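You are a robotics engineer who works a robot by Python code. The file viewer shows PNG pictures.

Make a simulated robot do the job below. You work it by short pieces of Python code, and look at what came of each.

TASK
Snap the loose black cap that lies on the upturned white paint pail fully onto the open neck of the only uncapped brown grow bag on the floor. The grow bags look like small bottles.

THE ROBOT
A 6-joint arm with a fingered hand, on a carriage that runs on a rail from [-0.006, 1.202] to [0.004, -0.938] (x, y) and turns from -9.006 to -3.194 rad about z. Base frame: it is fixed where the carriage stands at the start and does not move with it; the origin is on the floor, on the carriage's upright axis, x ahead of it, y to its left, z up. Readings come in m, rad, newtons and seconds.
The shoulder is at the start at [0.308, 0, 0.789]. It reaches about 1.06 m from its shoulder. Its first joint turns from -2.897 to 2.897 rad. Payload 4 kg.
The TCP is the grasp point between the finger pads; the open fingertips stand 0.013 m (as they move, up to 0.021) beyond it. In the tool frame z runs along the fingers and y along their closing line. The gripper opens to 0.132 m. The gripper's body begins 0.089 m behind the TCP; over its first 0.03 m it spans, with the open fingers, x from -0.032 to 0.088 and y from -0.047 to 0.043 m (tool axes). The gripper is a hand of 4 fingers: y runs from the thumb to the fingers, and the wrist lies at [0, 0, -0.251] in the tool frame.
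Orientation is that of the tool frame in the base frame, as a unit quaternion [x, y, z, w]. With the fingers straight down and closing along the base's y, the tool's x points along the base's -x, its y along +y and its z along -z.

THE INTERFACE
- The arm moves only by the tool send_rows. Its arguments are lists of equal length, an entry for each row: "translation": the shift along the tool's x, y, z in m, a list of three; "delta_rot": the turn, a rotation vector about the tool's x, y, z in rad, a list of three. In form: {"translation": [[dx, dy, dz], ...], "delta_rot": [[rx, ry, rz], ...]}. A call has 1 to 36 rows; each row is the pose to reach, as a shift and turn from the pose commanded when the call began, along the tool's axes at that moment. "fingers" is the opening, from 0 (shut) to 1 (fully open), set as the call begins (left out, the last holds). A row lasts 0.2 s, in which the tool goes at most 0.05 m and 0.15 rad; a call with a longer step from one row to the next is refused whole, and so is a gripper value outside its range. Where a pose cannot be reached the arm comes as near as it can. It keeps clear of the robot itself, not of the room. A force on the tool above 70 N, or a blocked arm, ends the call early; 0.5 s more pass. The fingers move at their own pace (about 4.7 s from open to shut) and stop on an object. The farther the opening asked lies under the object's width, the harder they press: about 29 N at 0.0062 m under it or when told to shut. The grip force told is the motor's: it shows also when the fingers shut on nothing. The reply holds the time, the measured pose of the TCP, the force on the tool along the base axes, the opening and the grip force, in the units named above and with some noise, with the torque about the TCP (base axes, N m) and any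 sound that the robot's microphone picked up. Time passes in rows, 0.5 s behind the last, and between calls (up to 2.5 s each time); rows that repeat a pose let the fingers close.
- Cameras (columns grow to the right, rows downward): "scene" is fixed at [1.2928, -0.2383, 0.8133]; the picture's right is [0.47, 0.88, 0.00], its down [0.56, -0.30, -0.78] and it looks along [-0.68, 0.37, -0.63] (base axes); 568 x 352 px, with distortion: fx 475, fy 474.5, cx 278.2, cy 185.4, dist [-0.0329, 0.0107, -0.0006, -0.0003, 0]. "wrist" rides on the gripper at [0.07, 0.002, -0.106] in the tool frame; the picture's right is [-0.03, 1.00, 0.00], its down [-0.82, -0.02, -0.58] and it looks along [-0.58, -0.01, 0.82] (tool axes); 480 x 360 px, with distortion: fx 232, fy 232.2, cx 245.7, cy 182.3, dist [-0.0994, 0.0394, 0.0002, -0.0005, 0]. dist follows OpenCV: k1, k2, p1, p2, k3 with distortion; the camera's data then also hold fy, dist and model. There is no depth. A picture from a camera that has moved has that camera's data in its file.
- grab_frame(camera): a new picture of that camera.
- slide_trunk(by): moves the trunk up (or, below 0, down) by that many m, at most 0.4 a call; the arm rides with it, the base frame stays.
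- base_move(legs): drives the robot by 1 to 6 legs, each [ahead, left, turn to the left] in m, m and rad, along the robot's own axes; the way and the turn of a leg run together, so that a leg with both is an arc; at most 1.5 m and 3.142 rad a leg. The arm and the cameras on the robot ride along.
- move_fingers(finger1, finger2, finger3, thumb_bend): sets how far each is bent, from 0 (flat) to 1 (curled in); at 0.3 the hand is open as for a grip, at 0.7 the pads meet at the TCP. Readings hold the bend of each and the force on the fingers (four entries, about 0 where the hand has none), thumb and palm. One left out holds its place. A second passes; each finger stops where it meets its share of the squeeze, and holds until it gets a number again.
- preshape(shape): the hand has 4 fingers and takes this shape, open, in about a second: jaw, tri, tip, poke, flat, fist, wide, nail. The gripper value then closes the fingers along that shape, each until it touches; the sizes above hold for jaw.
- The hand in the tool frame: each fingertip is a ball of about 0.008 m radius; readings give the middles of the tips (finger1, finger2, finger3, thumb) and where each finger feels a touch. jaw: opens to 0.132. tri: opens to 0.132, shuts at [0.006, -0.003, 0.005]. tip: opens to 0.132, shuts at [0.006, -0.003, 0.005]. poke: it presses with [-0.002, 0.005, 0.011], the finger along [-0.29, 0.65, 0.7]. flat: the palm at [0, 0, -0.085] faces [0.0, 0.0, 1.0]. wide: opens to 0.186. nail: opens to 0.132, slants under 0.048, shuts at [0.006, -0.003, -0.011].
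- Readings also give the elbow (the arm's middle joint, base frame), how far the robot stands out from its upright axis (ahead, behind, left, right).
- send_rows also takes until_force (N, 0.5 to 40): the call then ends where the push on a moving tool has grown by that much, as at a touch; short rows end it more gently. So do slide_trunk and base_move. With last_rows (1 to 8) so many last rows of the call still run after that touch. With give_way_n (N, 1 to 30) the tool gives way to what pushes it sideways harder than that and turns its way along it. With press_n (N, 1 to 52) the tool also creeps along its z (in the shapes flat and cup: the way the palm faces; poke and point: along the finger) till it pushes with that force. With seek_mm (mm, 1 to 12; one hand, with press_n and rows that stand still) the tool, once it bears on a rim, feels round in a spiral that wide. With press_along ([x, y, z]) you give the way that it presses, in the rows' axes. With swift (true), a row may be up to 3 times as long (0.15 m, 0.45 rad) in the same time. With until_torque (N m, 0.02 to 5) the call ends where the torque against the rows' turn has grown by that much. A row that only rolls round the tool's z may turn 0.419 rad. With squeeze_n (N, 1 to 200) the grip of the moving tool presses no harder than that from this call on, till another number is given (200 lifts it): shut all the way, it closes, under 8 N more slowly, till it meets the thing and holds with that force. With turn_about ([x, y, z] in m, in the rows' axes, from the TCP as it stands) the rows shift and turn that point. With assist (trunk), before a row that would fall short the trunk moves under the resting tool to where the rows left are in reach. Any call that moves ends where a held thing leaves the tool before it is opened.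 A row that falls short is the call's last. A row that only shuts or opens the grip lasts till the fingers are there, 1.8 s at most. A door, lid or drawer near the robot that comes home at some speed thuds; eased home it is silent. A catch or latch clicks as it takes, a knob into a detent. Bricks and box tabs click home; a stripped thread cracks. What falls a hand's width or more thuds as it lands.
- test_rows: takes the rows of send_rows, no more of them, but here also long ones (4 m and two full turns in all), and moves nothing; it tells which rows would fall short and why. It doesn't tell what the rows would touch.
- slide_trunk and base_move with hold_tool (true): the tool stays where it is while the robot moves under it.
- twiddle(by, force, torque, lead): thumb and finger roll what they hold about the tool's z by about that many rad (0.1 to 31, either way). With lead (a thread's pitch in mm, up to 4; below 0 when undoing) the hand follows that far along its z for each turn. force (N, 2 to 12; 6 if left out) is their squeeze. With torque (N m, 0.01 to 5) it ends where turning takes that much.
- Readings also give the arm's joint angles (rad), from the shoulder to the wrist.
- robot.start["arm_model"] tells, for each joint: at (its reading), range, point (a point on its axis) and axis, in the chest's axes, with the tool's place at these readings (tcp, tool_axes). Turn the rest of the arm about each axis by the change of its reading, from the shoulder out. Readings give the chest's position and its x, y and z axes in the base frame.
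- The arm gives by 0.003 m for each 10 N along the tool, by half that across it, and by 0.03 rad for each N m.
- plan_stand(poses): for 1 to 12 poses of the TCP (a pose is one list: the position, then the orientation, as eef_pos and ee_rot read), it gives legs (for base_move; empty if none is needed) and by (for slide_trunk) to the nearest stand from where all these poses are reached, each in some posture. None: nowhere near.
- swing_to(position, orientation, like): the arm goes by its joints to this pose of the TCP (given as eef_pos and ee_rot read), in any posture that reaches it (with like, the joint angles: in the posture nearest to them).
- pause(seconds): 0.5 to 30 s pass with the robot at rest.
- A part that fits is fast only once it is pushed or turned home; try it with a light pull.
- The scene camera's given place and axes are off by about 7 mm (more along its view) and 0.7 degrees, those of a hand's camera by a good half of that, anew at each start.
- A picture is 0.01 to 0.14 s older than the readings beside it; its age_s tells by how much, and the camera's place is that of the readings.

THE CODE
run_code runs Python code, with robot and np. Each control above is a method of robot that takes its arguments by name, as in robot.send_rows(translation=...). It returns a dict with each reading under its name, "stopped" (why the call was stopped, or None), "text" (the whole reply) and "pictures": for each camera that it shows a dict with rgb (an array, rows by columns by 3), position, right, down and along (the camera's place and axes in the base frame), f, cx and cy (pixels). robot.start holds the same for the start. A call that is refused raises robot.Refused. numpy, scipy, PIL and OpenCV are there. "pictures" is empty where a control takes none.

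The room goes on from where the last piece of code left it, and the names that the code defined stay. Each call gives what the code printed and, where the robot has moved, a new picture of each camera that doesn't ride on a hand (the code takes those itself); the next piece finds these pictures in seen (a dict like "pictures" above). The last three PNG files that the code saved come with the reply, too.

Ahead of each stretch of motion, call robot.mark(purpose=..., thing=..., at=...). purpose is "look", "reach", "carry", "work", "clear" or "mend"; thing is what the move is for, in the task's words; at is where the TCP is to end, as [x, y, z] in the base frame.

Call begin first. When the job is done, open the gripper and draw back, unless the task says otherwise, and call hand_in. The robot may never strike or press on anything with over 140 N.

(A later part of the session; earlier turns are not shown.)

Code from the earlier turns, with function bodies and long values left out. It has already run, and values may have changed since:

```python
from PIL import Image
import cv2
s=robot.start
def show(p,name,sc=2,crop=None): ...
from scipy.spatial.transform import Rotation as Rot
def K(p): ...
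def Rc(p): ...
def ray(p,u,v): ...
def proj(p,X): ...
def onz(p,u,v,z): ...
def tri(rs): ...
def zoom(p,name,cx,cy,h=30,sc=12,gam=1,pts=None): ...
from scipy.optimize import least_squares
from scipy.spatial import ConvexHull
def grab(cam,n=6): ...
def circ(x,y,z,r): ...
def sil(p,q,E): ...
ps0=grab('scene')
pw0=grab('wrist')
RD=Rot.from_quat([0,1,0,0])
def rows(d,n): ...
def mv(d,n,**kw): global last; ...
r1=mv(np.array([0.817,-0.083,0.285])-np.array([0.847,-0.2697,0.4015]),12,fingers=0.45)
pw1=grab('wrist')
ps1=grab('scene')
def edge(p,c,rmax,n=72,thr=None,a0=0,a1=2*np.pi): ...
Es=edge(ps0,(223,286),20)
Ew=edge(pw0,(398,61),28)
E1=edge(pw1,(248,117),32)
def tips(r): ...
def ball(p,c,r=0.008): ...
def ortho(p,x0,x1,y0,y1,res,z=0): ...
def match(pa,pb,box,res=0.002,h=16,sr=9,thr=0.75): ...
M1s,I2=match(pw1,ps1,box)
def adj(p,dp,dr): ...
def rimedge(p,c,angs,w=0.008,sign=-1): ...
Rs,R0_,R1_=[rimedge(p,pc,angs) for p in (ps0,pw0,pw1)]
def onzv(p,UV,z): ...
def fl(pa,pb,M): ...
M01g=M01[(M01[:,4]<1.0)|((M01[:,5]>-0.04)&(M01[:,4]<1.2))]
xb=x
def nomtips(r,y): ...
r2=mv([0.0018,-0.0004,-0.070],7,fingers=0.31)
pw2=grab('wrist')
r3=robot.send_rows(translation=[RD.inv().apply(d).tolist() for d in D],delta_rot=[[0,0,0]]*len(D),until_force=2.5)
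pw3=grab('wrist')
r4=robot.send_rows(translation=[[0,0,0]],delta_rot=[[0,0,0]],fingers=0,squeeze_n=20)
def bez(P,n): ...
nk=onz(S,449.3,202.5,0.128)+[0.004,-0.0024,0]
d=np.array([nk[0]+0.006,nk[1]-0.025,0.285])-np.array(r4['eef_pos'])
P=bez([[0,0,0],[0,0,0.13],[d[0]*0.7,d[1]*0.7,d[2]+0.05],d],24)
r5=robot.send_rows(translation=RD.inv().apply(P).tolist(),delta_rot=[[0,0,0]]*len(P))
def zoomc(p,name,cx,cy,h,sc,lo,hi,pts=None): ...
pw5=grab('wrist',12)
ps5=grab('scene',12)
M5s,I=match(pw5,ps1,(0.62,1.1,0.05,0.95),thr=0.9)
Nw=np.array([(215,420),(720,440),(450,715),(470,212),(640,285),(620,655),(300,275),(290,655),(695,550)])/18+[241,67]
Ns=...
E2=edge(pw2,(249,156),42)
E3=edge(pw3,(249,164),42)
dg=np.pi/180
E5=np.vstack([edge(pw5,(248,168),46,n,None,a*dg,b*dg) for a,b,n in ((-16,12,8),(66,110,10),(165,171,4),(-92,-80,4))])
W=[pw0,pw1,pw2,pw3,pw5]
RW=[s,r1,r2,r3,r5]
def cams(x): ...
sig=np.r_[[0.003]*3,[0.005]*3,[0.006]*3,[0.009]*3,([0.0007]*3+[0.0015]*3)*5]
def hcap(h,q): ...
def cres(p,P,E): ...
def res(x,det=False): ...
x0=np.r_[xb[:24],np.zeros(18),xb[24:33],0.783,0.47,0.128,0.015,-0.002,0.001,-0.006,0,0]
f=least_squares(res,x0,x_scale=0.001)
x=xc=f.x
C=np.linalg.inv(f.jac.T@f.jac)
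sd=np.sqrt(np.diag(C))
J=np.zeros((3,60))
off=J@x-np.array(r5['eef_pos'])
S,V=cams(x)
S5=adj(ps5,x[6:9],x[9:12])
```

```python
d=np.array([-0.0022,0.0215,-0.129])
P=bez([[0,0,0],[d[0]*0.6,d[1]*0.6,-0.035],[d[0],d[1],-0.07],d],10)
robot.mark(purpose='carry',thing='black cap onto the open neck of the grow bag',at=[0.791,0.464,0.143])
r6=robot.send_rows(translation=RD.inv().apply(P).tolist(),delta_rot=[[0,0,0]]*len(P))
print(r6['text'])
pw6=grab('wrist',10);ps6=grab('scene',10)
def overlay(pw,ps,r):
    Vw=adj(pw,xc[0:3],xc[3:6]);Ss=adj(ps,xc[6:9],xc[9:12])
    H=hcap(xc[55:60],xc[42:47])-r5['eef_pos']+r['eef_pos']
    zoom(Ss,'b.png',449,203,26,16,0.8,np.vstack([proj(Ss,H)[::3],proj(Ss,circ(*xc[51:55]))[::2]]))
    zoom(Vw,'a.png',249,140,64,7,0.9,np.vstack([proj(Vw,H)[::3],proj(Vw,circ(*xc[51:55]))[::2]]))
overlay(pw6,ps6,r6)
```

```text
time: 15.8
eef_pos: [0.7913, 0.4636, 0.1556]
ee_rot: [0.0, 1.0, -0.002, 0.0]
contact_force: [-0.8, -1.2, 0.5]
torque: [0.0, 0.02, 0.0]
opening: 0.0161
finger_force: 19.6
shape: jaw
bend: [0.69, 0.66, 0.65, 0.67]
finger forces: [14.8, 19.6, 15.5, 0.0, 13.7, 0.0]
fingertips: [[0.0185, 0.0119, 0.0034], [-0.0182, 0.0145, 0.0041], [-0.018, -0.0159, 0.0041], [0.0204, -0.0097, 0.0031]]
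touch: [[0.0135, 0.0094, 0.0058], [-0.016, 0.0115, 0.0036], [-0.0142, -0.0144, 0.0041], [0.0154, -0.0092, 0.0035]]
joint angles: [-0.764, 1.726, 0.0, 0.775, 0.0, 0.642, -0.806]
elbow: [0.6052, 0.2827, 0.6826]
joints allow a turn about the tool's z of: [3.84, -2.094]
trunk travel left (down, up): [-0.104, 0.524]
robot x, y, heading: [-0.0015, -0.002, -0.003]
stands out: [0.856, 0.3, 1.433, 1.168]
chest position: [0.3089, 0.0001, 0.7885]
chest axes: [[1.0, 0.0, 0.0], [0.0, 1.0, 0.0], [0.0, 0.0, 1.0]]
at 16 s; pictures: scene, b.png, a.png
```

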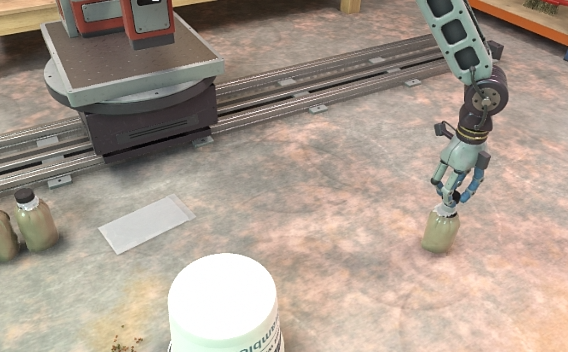

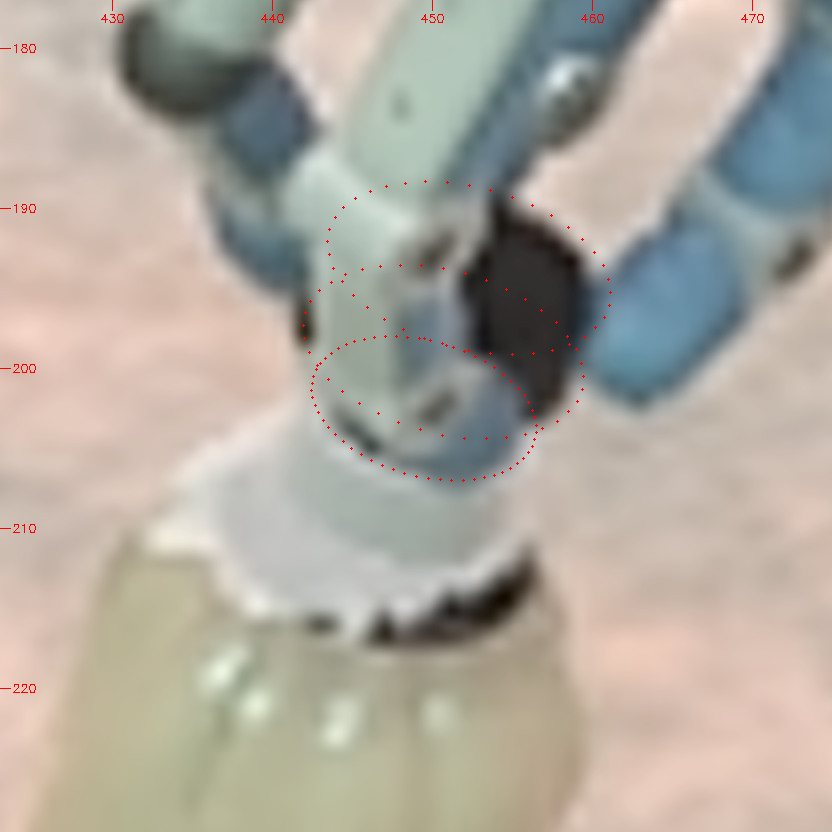

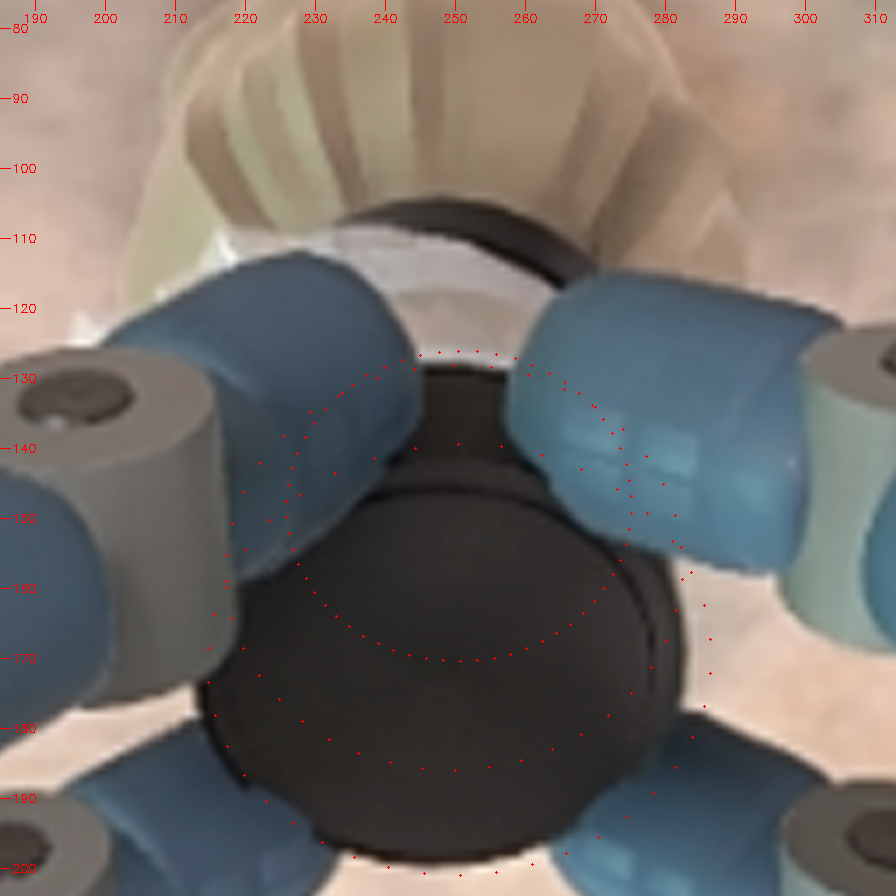

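```python
for p,r in zip(W+[pw6],RW+[r6]): print(p['position']-r['eef_pos'],p['right'],p['along'])
B6=adj(pw6,xc[0:3],xc[3:6])
M56,I=match(V[4],B6,(0.66,1.1,0.1,0.85),res=0.0015,thr=0.93);print(len(M56));print(M56[::5,4:])
def r6f(y):
    r=fl(V[4],adj(B6,y[:3],y[3:]),M56)/0.3;r=np.sign(r)*np.sqrt(4*np.log1p(r*r/4));return np.r_[r,y[:3]/0.001,y[3:]/0.002]
g=least_squares(r6f,np.zeros(6),x_scale=0.001);print(g.x,np.sqrt(np.diag(np.linalg.inv(g.jac.T@g.jac))),np.std(g.fun))
V6=adj(B6,g.x[:3],g.x[3:])
Hc=(hcap(xc[55:60],xc[42:47])+xc[36:39]-V[4]['position'])@Rc(V[4])
H6=Hc@np.linalg.inv(Rc(V6))+V6['position']
print('neck - cap bottom',xc[51:54]-H6[120:].mean(0))
n=xc[51:55]
zoom(V6,'a.png',249,140,64,7,0.9,np.vstack([proj(V6,H6)[::3],proj(V6,circ(*n))[::2],proj(V6,circ(n[0],n[1],n[2]-0.014,0.0158))[::2],proj(V6,circ(n[0],n[1],n[2]-0.026,0.022))[::2]]))
zoomc(V6,'b.png',249,120,22,20,100,200,np.vstack([proj(V6,circ(*n)),proj(V6,circ(n[0],n[1],n[2]-0.014,0.0158))]))
```

```text
[-0.0684  0.001   0.1076] [0.024  0.9997 0.0009] [ 0.5773 -0.0131 -0.8164]
[-0.0699  0.      0.108 ] [ 0.0259  0.9997 -0.0007] [ 0.578  -0.0155 -0.8158]
[-0.0719  0.0009  0.1068] [ 0.0255  0.9997 -0.0006] [ 0.5775 -0.0152 -0.8162]
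[-0.0712  0.0002  0.1068] [ 0.0261  0.9997 -0.0002] [ 0.5777 -0.0152 -0.8161]
[-0.0709  0.002   0.1084] [ 0.0251  0.9997 -0.0014] [ 0.5774 -0.0156 -0.8164]
[-0.0705  0.0004  0.1072] [ 0.0252  0.9997 -0.0002] [ 0.5767 -0.0147 -0.8168]
35
[[ 0.7455  0.3295  0.0005 -0.0014  0.9406]
 [ 0.7695  0.3295  0.0006 -0.0013  0.9685]
 [ 0.7695  0.6175  0.0006 -0.0004  0.9786]
 [ 0.7935  0.3295  0.0005 -0.0012  0.9738]
 [ 0.7935  0.6655  0.0007 -0.0003  0.9733]
 [ 0.8175  0.6415  0.0008 -0.0005  0.9621]
 [ 0.8655  0.2095  0.0007 -0.0016  0.9663]]
[-0.0003  0.0011 -0.0007 -0.0005  0.0007  0.0002] [0.0004 0.0003 0.0002 0.0009 0.0015 0.0004] 1.1495908838559585
neck - cap bottom [-0.0004  0.0011 -0.009 ]
at 16 s; pictures: a.png, b.png
```

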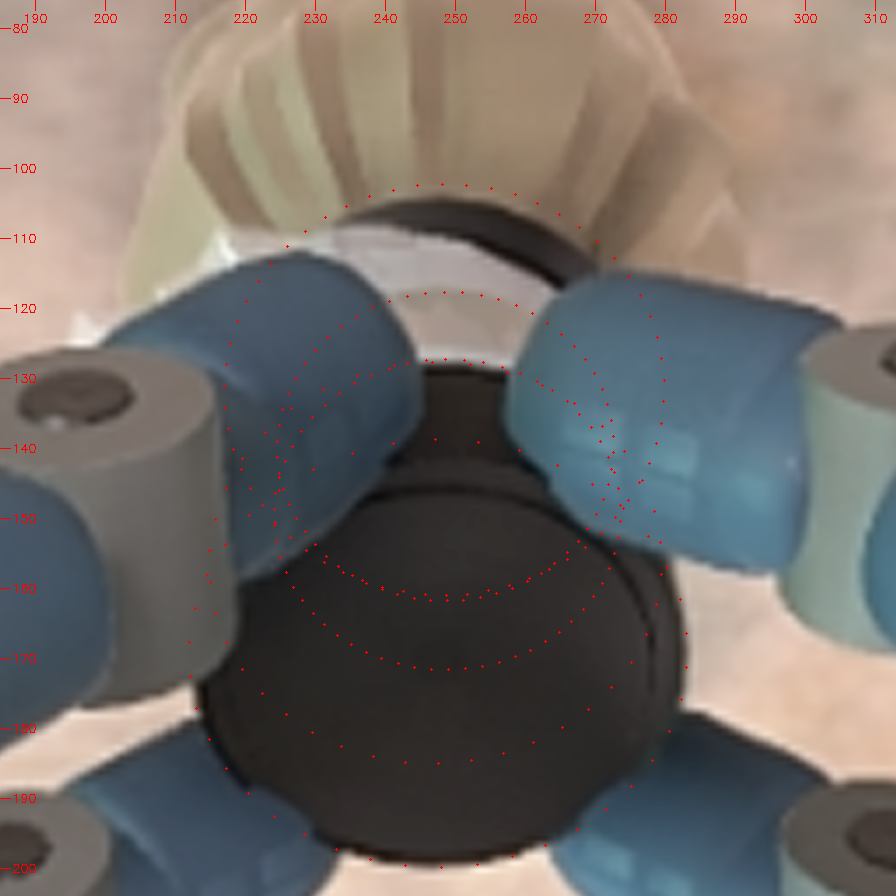

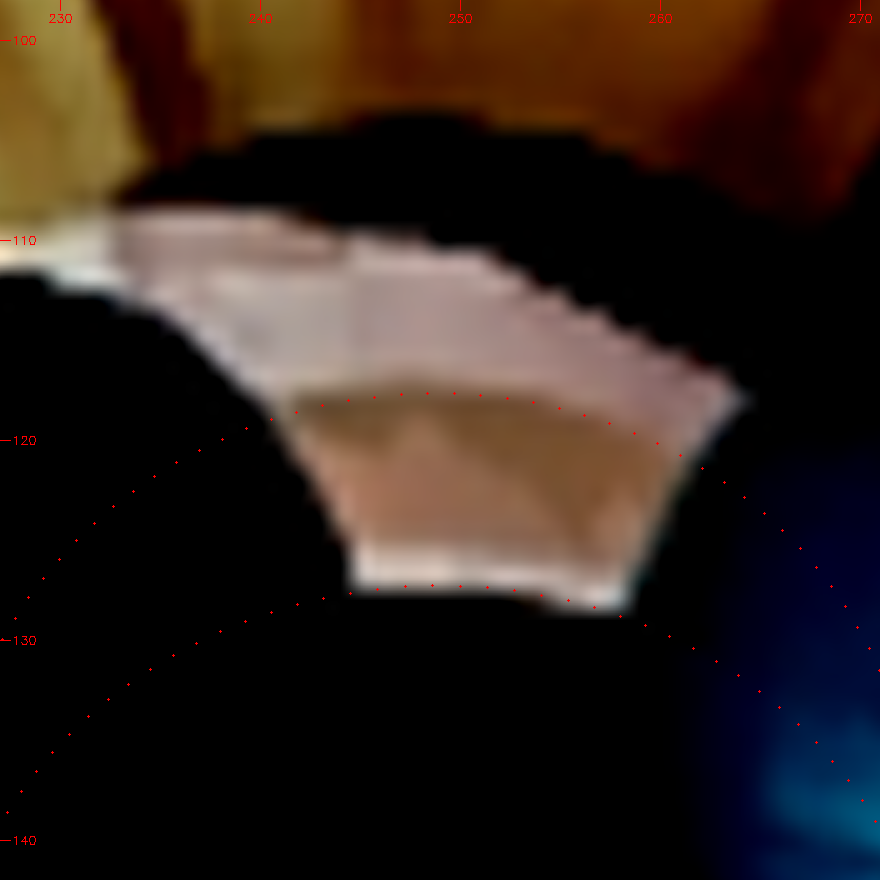

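```python
robot.mark(purpose='carry',thing='black cap onto the open neck of the grow bag',at=[0.791,0.464,0.135])
zs=[0.003,0.006]+list(np.arange(0.008,0.0235,0.0015))
D=[[-0.0004*min(1,(i+1)/2),0.0006*min(1,(i+1)/2),-z] for i,z in enumerate(zs)]
r7=robot.send_rows(translation=RD.inv().apply(D).tolist(),delta_rot=[[0,0,0]]*len(D),until_force=6)
print(r7['text'])
pw7=grab('wrist',8);ps7=grab('scene',8)
zoom(pw7,'a.png',249,140,64,7,0.8);zoom(ps7,'b.png',445,215,44,10,0.9)
```

```text
time: 19.0
eef_pos: [0.7922, 0.4639, 0.1323]
ee_rot: [0.0, 1.0, -0.001, 0.001]
contact_force: [-0.4, -0.6, 1.5]
torque: [-0.05, -0.08, 0.01]
opening: 0.0154
finger_force: 20.0
shape: jaw
bend: [0.69, 0.67, 0.65, 0.67]
finger forces: [16.8, 20.5, 16.1, 0.0, 14.0, 0.0]
fingertips: [[0.0182, 0.0105, 0.0026], [-0.0182, 0.0145, 0.0041], [-0.018, -0.0159, 0.0041], [0.0202, -0.0091, 0.0033]]
touch: [[0.0146, 0.0086, 0.0061], [-0.016, 0.0109, 0.0038], [-0.0144, -0.0144, 0.004], [0.0153, -0.0078, 0.0015]]
joint angles: [-0.764, 1.805, 0.0, 0.661, -0.002, 0.675, -0.805]
elbow: [0.598, 0.2792, 0.6552]
joints allow a turn about the tool's z of: [3.84, -2.094]
trunk travel left (down, up): [-0.104, 0.524]
robot x, y, heading: [-0.0015, -0.002, -0.003]
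stands out: [0.855, 0.3, 1.433, 1.168]
chest position: [0.3088, 0.0001, 0.7886]
chest axes: [[1.0, 0.0, 0.0001], [0.0, 1.0, 0.0], [-0.0001, 0.0, 1.0]]
heard: snap
at 19 s; pictures: scene, a.png, b.png
```

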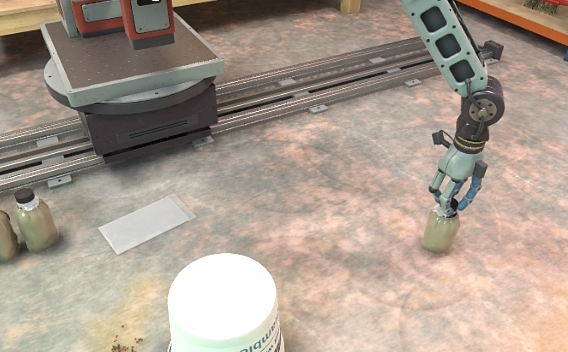

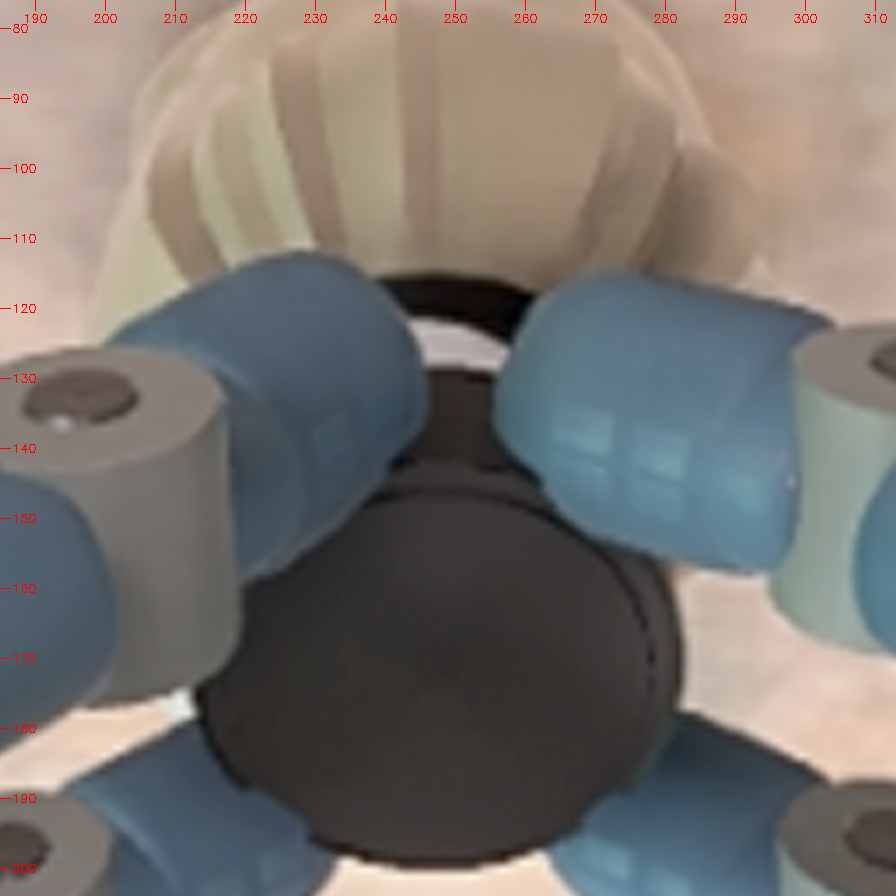

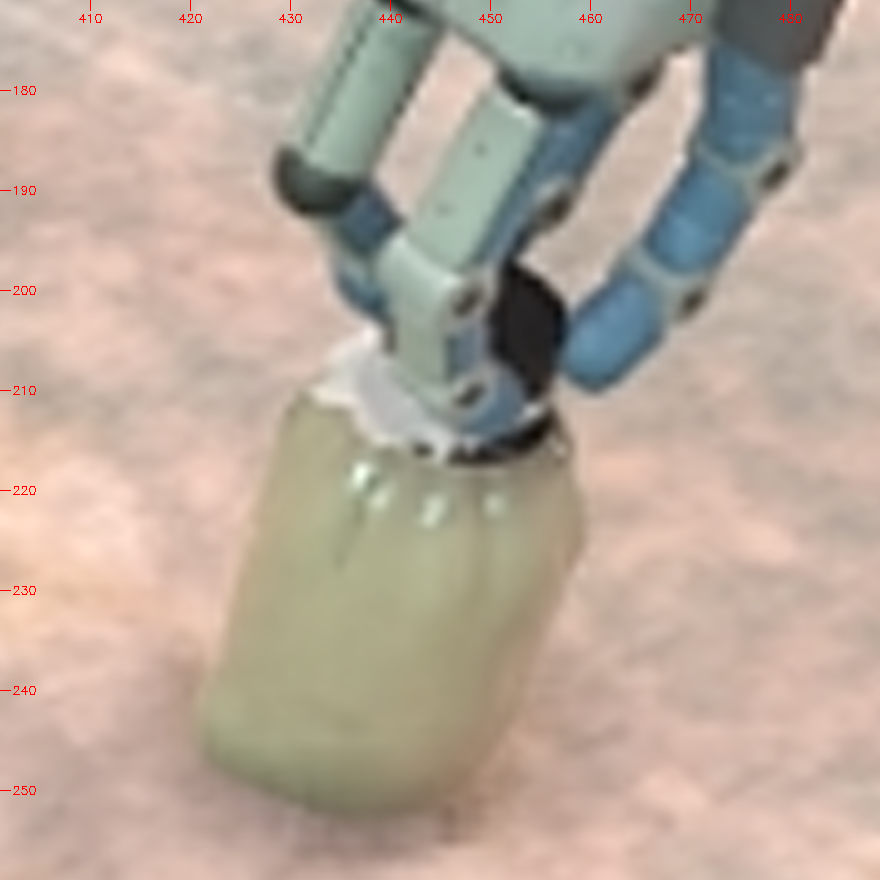

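```python
robot.mark(purpose='work',thing='press the black cap home on the grow bag neck',at=[0.792,0.464,0.131])
D=[[0,0,z] for z in np.arange(0.001,0.0095,0.001)]
r8=robot.send_rows(translation=D,delta_rot=[[0,0,0]]*len(D),until_force=15)
print(r8['text'])
pw8=grab('wrist',8);ps8=grab('scene',8)
zoom(pw8,'a.png',249,140,64,7,0.8);zoom(ps8,'b.png',445,215,44,10,0.9)
```

```text
time: 21.2
eef_pos: [0.7919, 0.4635, 0.1315]
ee_rot: [0.0, 1.0, -0.001, 0.001]
contact_force: [-0.5, 0.1, 3.6]
torque: [0.01, -0.02, 0.03]
opening: 0.0156
finger_force: 19.6
shape: jaw
bend: [0.7, 0.67, 0.66, 0.67]
finger forces: [17.2, 21.2, 17.7, 0.1, 16.1, 0.1]
fingertips: [[0.0182, 0.0105, 0.0026], [-0.0178, 0.0142, 0.0028], [-0.018, -0.0159, 0.0041], [0.021, -0.0093, 0.0027]]
touch: [[0.0137, 0.0082, 0.0037], [-0.0158, 0.0104, 0.0028], [-0.0142, -0.0142, 0.0043], [0.0167, -0.0089, 0.0013]]
joint angles: [-0.766, 1.806, 0.0, 0.656, -0.002, 0.679, -0.803]
elbow: [0.597, 0.2793, 0.6521]
joints allow a turn about the tool's z of: [3.84, -2.094]
trunk travel left (down, up): [-0.105, 0.524]
robot x, y, heading: [-0.0015, -0.002, -0.003]
stands out: [0.855, 0.3, 1.433, 1.168]
chest position: [0.3088, 0.0001, 0.7885]
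chest axes: [[1.0, 0.0, 0.0001], [0.0, 1.0, 0.0001], [-0.0001, -0.0001, 1.0]]
stopped in row 9: the force on the tool changed by as much as was asked; the commanded pose now lies on the row's line, as far along as the tool got
at 21 s; pictures: scene, a.png, b.png
```

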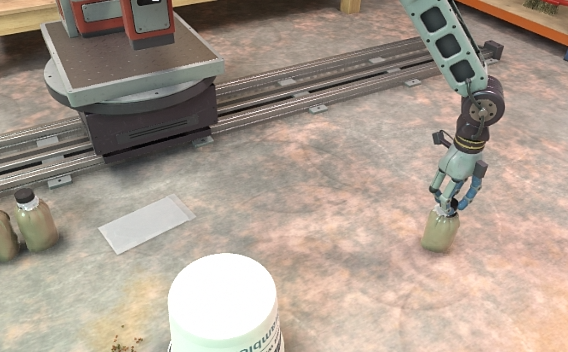

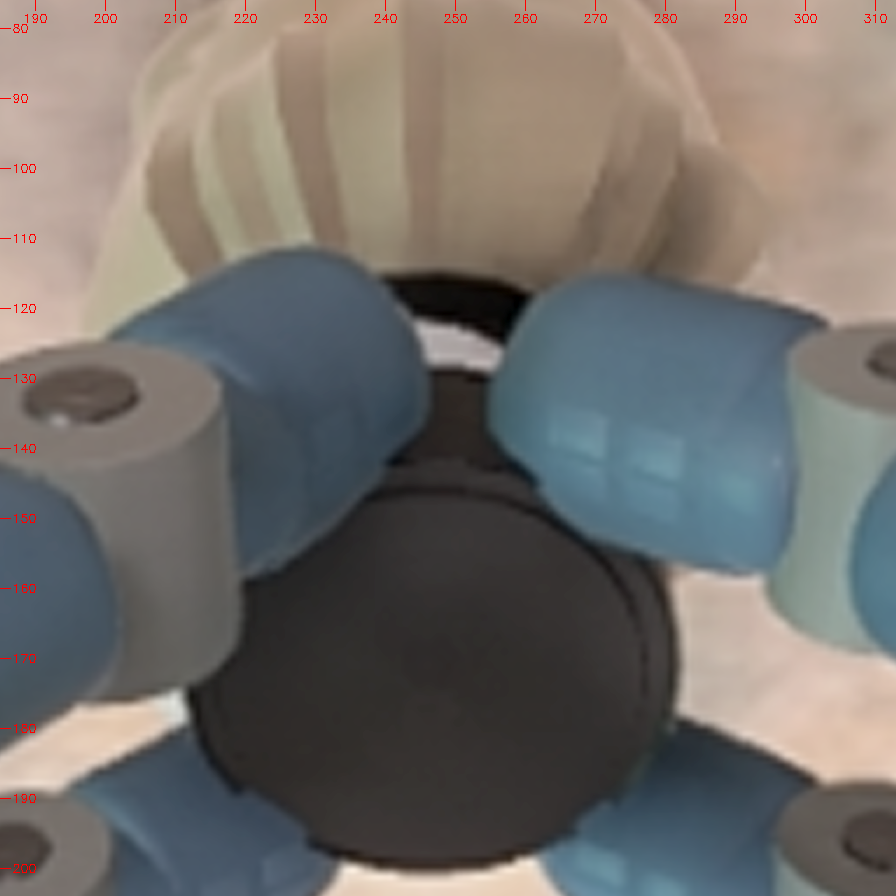

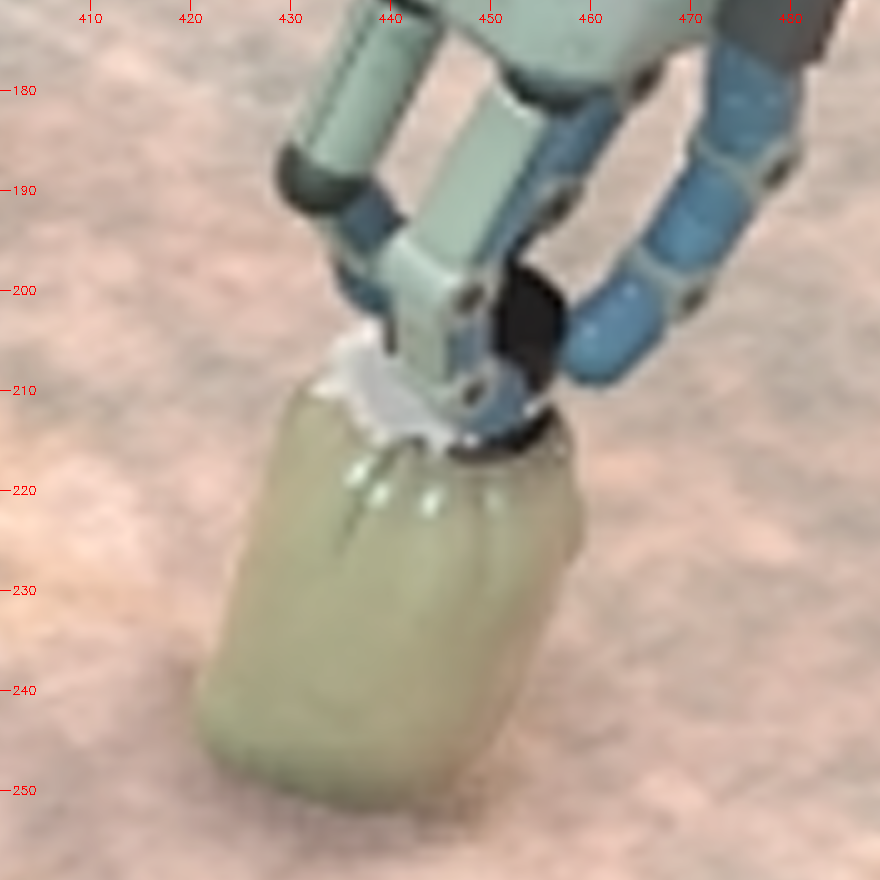

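```python
robot.mark(purpose='work',thing='check the snapped black cap with a light pull',at=[0.792,0.464,0.135])
D=[[0,0,-z] for z in (0.0012,0.0024,0.0034,0.0034,0.0034)]
r9=robot.send_rows(translation=D,delta_rot=[[0,0,0]]*len(D))
print(r9['text'])
pw9=grab('wrist',8);ps9=grab('scene',8)
zoom(pw9,'a.png',249,140,64,7,0.8);zoom(ps9,'b.png',445,215,44,10,0.9)
def shift(a,b,box):
    A,B=[p['rgb'].astype(np.float32).mean(2) for p in (a,b)]
    w=np.array([[1,0,box[0]],[0,1,box[1]]],np.float32)
    c,w=cv2.findTransformECC(np.ascontiguousarray(A[box[1]:box[3],box[0]:box[2]]),B,w,cv2.MOTION_TRANSLATION,(3,100,1e-6),None,1);return round(c,3),w[:,2]-box[:2]
print('ring in wrist',shift(pw8,pw9,(243,108,256,125)),'bag in wrist',shift(pw8,pw9,(205,76,290,110)),'cap in wrist',shift(pw8,pw9,(236,190,260,206)))
print('bag in scene',shift(ps8,ps9,(428,215,456,235)),'hand in scene',shift(ps8,ps9,(430,175,480,208)))
```

```text
time: 22.3
eef_pos: [0.7901, 0.4634, 0.1335]
ee_rot: [0.0, 1.0, -0.001, 0.0]
contact_force: [0.2, -0.4, -3.0]
mean force: [0.01, -0.02, -2.38]
torque: [0.03, 0.01, 0.01]
opening: 0.0158
finger_force: 20.2
shape: jaw
bend: [0.7, 0.67, 0.66, 0.67]
finger forces: [17.2, 20.6, 17.5, 0.0, 15.3, 0.1]
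fingertips: [[0.0182, 0.0105, 0.0026], [-0.0178, 0.0142, 0.0028], [-0.018, -0.0159, 0.0041], [0.021, -0.0093, 0.0027]]
touch: [[0.0142, 0.008, 0.0058], [-0.0155, 0.0098, 0.0031], [-0.0137, -0.014, 0.0036], [0.0163, -0.0076, 0.0016]]
joint angles: [-0.764, 1.796, 0.0, 0.677, 0.0, 0.668, -0.805]
elbow: [0.6004, 0.2813, 0.6552]
joints allow a turn about the tool's z of: [3.665, -2.094]
trunk travel left (down, up): [-0.105, 0.524]
robot x, y, heading: [-0.0015, -0.002, -0.003]
stands out: [0.854, 0.3, 1.433, 1.168]
chest position: [0.3089, 0.0001, 0.7885]
chest axes: [[1.0, 0.0, -0.0001], [0.0, 1.0, 0.0], [0.0001, 0.0, 1.0]]
ring in wrist (0.996, array([ 0.0902, -0.1951])) bag in wrist (0.985, array([ 0.4471, -0.8792])) cap in wrist (0.995, array([-0.1621, -0.4301]))
bag in scene (0.966, array([-0.8721, -0.4456])) hand in scene (0.986, array([-0.7673, -0.4534]))
at 22 s; pictures: scene, a.png, b.png
```

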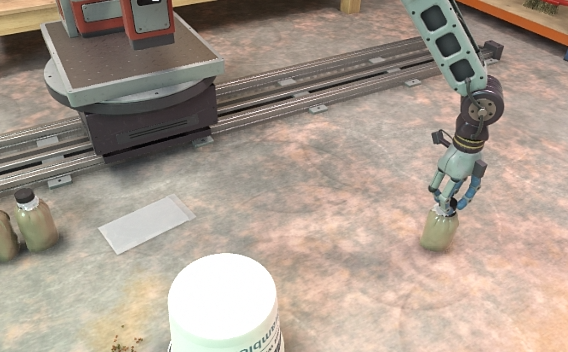

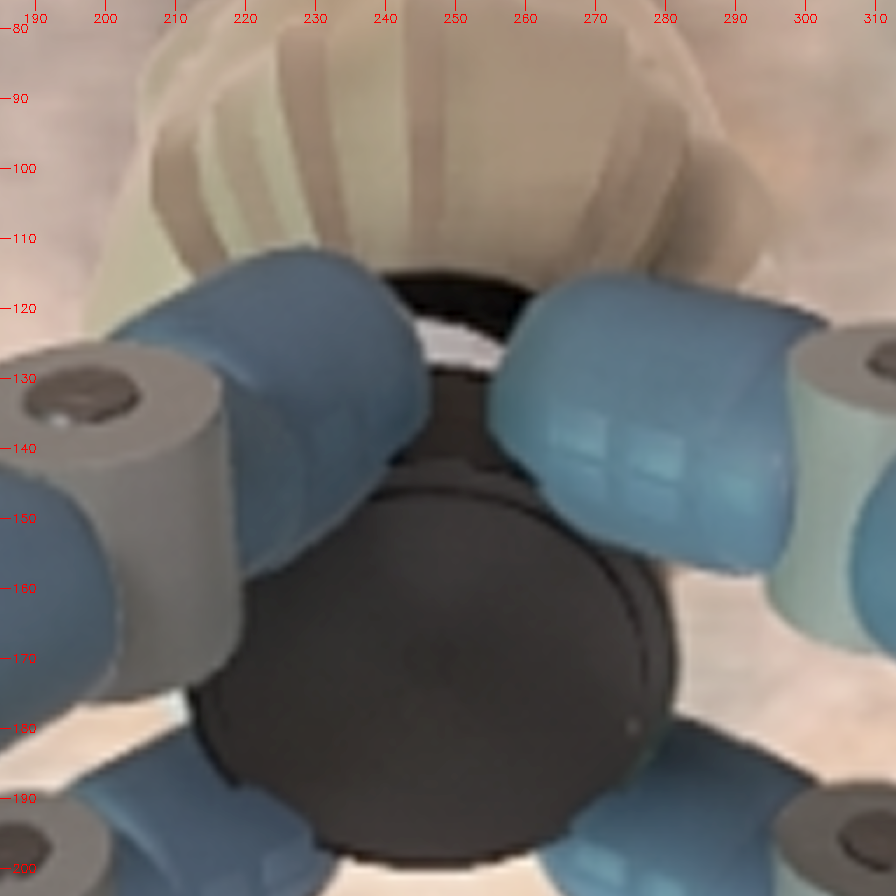

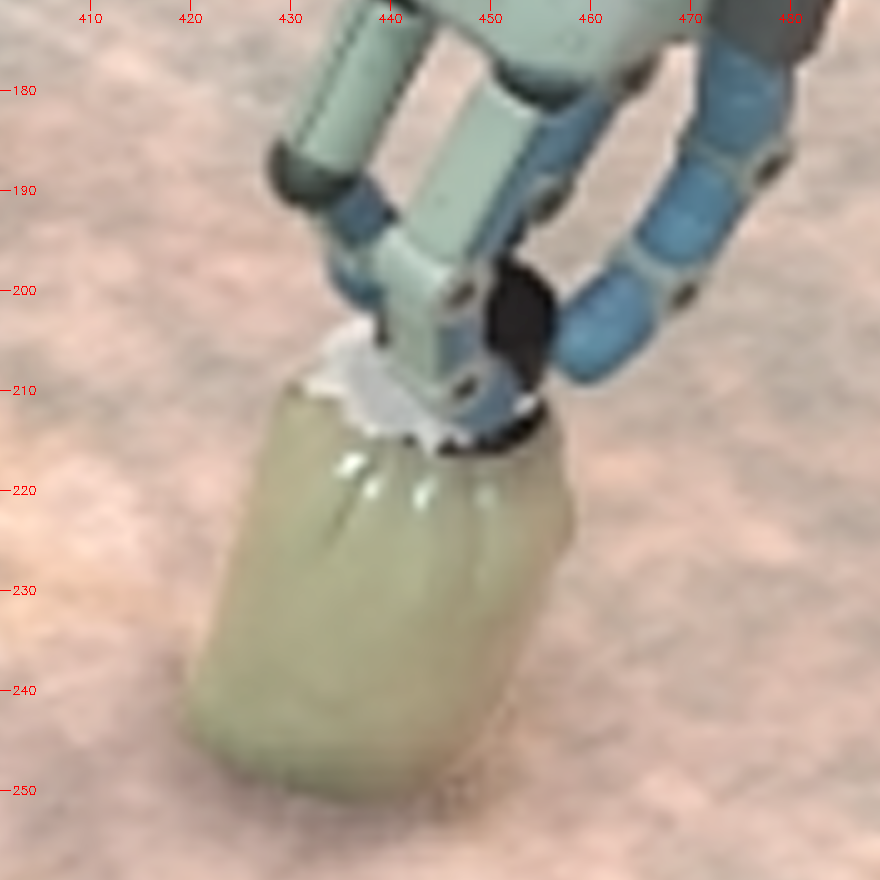

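```python
robot.mark(purpose='work',thing='ease the capped grow bag back onto the floor',at=[0.791,0.464,0.132])
D=[[0,0,z] for z in (0.0012,0.0023,0.003)]
r10=robot.send_rows(translation=D,delta_rot=[[0,0,0]]*3)
print(r10['eef_pos'],r10['contact_force'],r10['stopped'])
assert r10['contact_force'][2]>-0.8
robot.mark(purpose='clear',thing='capped grow bag',at=[0.791,0.464,0.29])
T=[[0,0,0]]*5+rows([0,0,0.16],12)
r11=robot.send_rows(translation=T,delta_rot=[[0,0,0]]*len(T),fingers=0.8)
print(r11['text'])
pw11=grab('wrist',10);ps11=grab('scene',10)
show(pw11,'w.png',2)
S11=adj(ps11,xc[6:9],xc[9:12]);V11=adj(pw11,xc[:3],xc[3:6])
Image.fromarray(np.hstack([zoom(ps11,None,441,224,36,9,0.8),zoom(ps11,None,36,220,36,9,0.8)])).save('b.png')
zoom(pw11,'a.png',246,85,45,9,0.8)
```

```text
[0.7906, 0.4639, 0.1315] [-0.3, 1.2, 2.5] None
time: 27.9
eef_pos: [0.7915, 0.4637, 0.2918]
ee_rot: [0.0, 1.0, -0.001, 0.0]
contact_force: [0.4, -0.9, 1.3]
torque: [-0.01, 0.0, 0.01]
opening: 0.1064
finger_force: 0.1
shape: jaw
bend: [0.38, 0.38, 0.38, 0.38]
finger forces: [0.0, 0.0, 0.1, 0.0, 0.1, 0.0]
fingertips: [[0.0184, 0.0614, 0.0047], [-0.0173, 0.0601, 0.0049], [-0.0174, -0.0617, 0.0051], [0.0192, -0.0612, 0.0062]]
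joint angles: [-0.764, 1.381, 0.0, 1.157, 0.0, 0.604, -0.806]
elbow: [0.6165, 0.2939, 0.8316]
joints allow a turn about the tool's z of: [3.84, -2.094]
trunk travel left (down, up): [-0.105, 0.524]
robot x, y, heading: [-0.0015, -0.002, -0.003]
stands out: [0.855, 0.3, 1.433, 1.168]
chest position: [0.3089, 0.0001, 0.7886]
chest axes: [[1.0, 0.0, 0.0], [0.0, 1.0, 0.0], [0.0, 0.0, 1.0]]
at 28 s; pictures: scene, w.png, b.png, a.png
```

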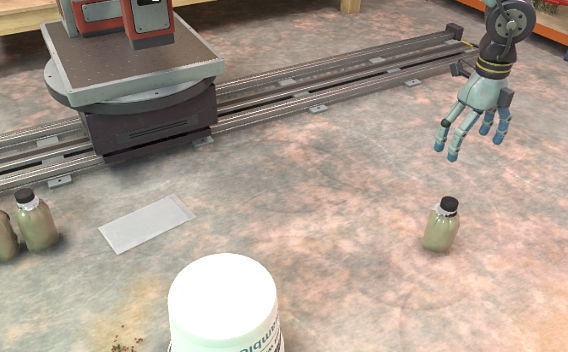

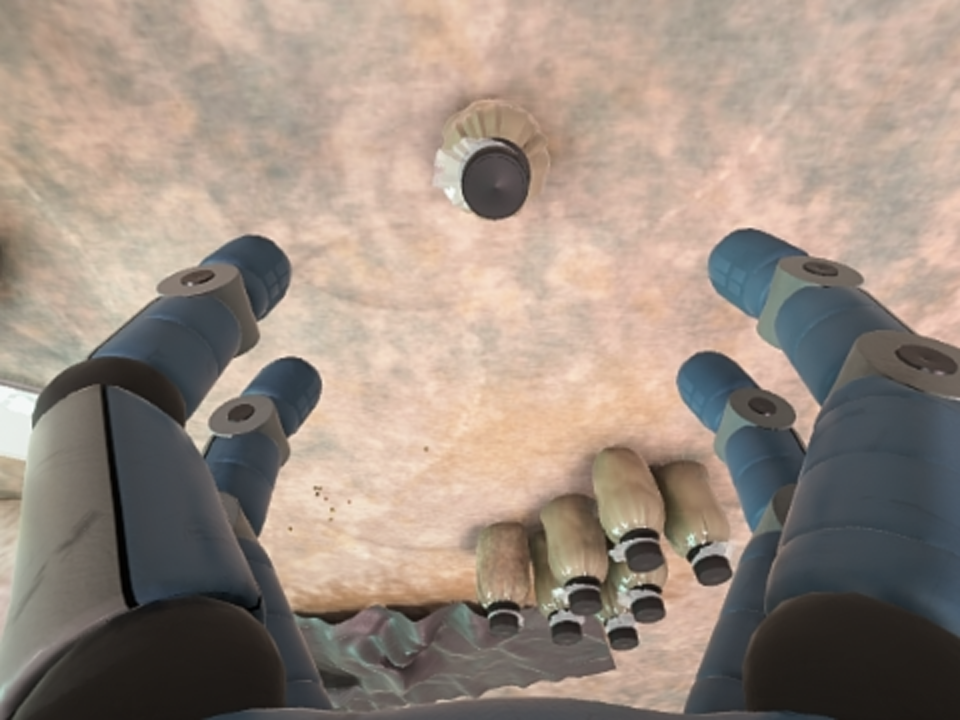

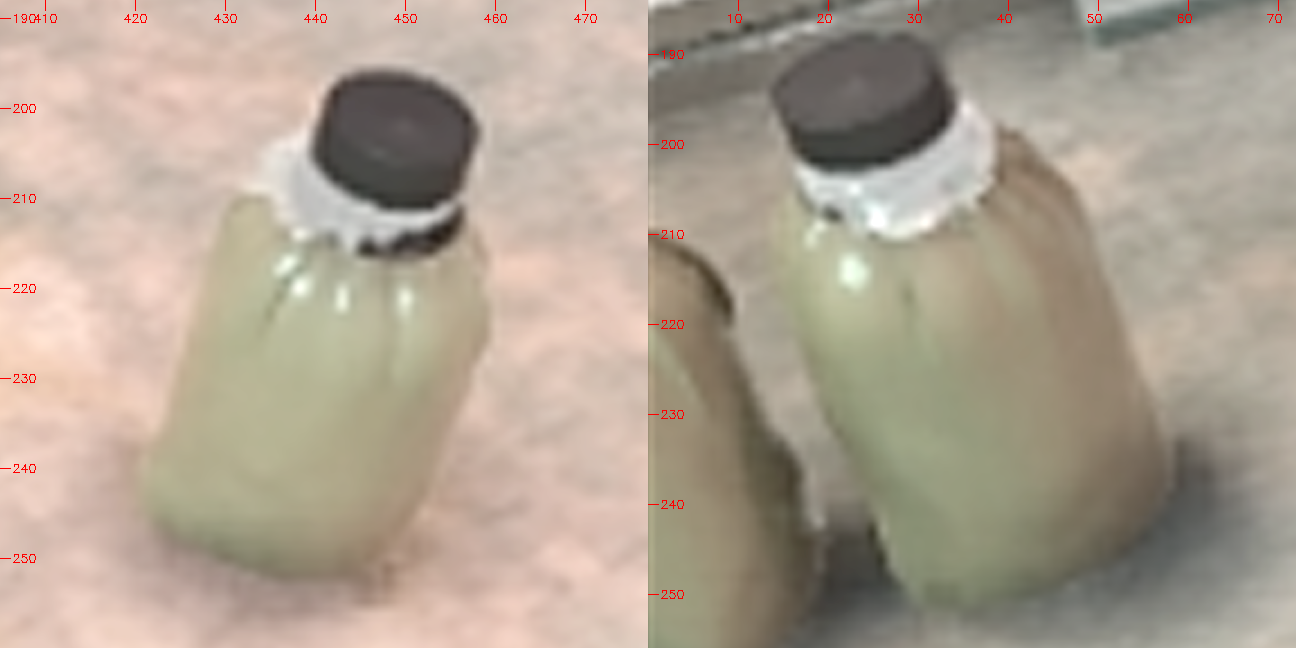

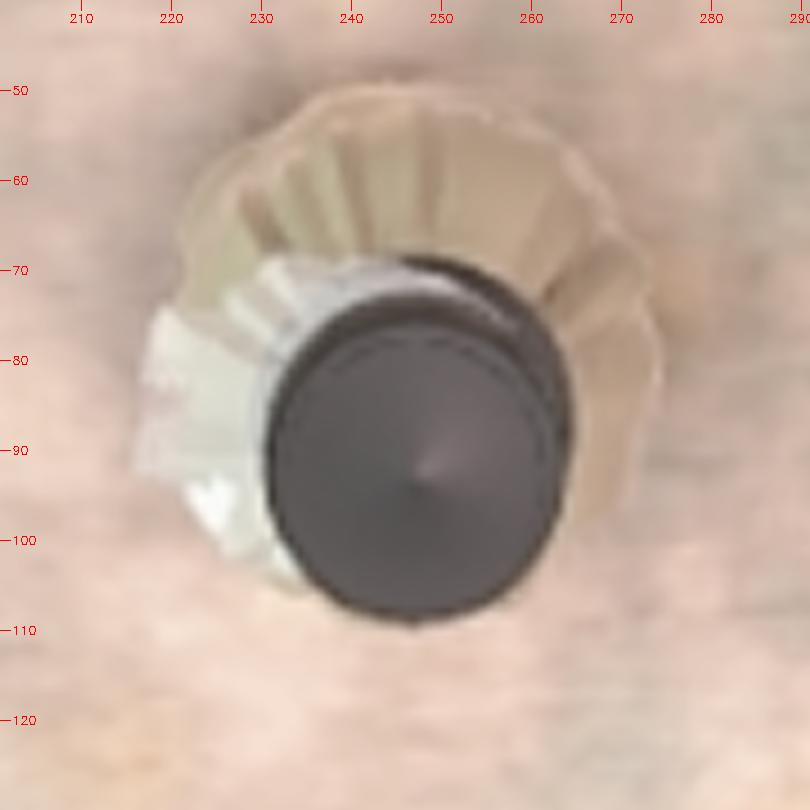

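```python
Ea=edge(ps11,(448.5,203.5),11,40,None,70*dg,380*dg);Eb=edge(pw11,(247,92),22,40,None,20*dg,265*dg)
g=least_squares(lambda c:np.r_[sil(S11,np.r_[c,xc[45:47]],Ea),sil(V11,np.r_[c,xc[45:47]],Eb)],[0.792,0.464,0.134],x_scale=0.001,loss='cauchy',f_scale=0.4)
print('cap top',g.x,'rim was',xc[51:54],np.median(abs(g.fun)))
print('bag',shift(ps1,ps11,(418,216,462,256)),'pail',shift(ps0,ps11,(160,305,290,345)),'other bags',shift(ps1,ps11,(3,184,62,262)))
```

```text
cap top [0.7908 0.4632 0.1355] rim was [0.7922 0.4639 0.1319] 0.1457970695744848
bag (0.889, array([-0.0562, -0.4725])) pail (0.998, array([0.022 , 0.0148])) other bags (0.974, array([-0.0153, -0.0104]))
at 28 s; pictures: none, as the robot has not moved
```

Request:
hand_in()

```text
Handed in.
```

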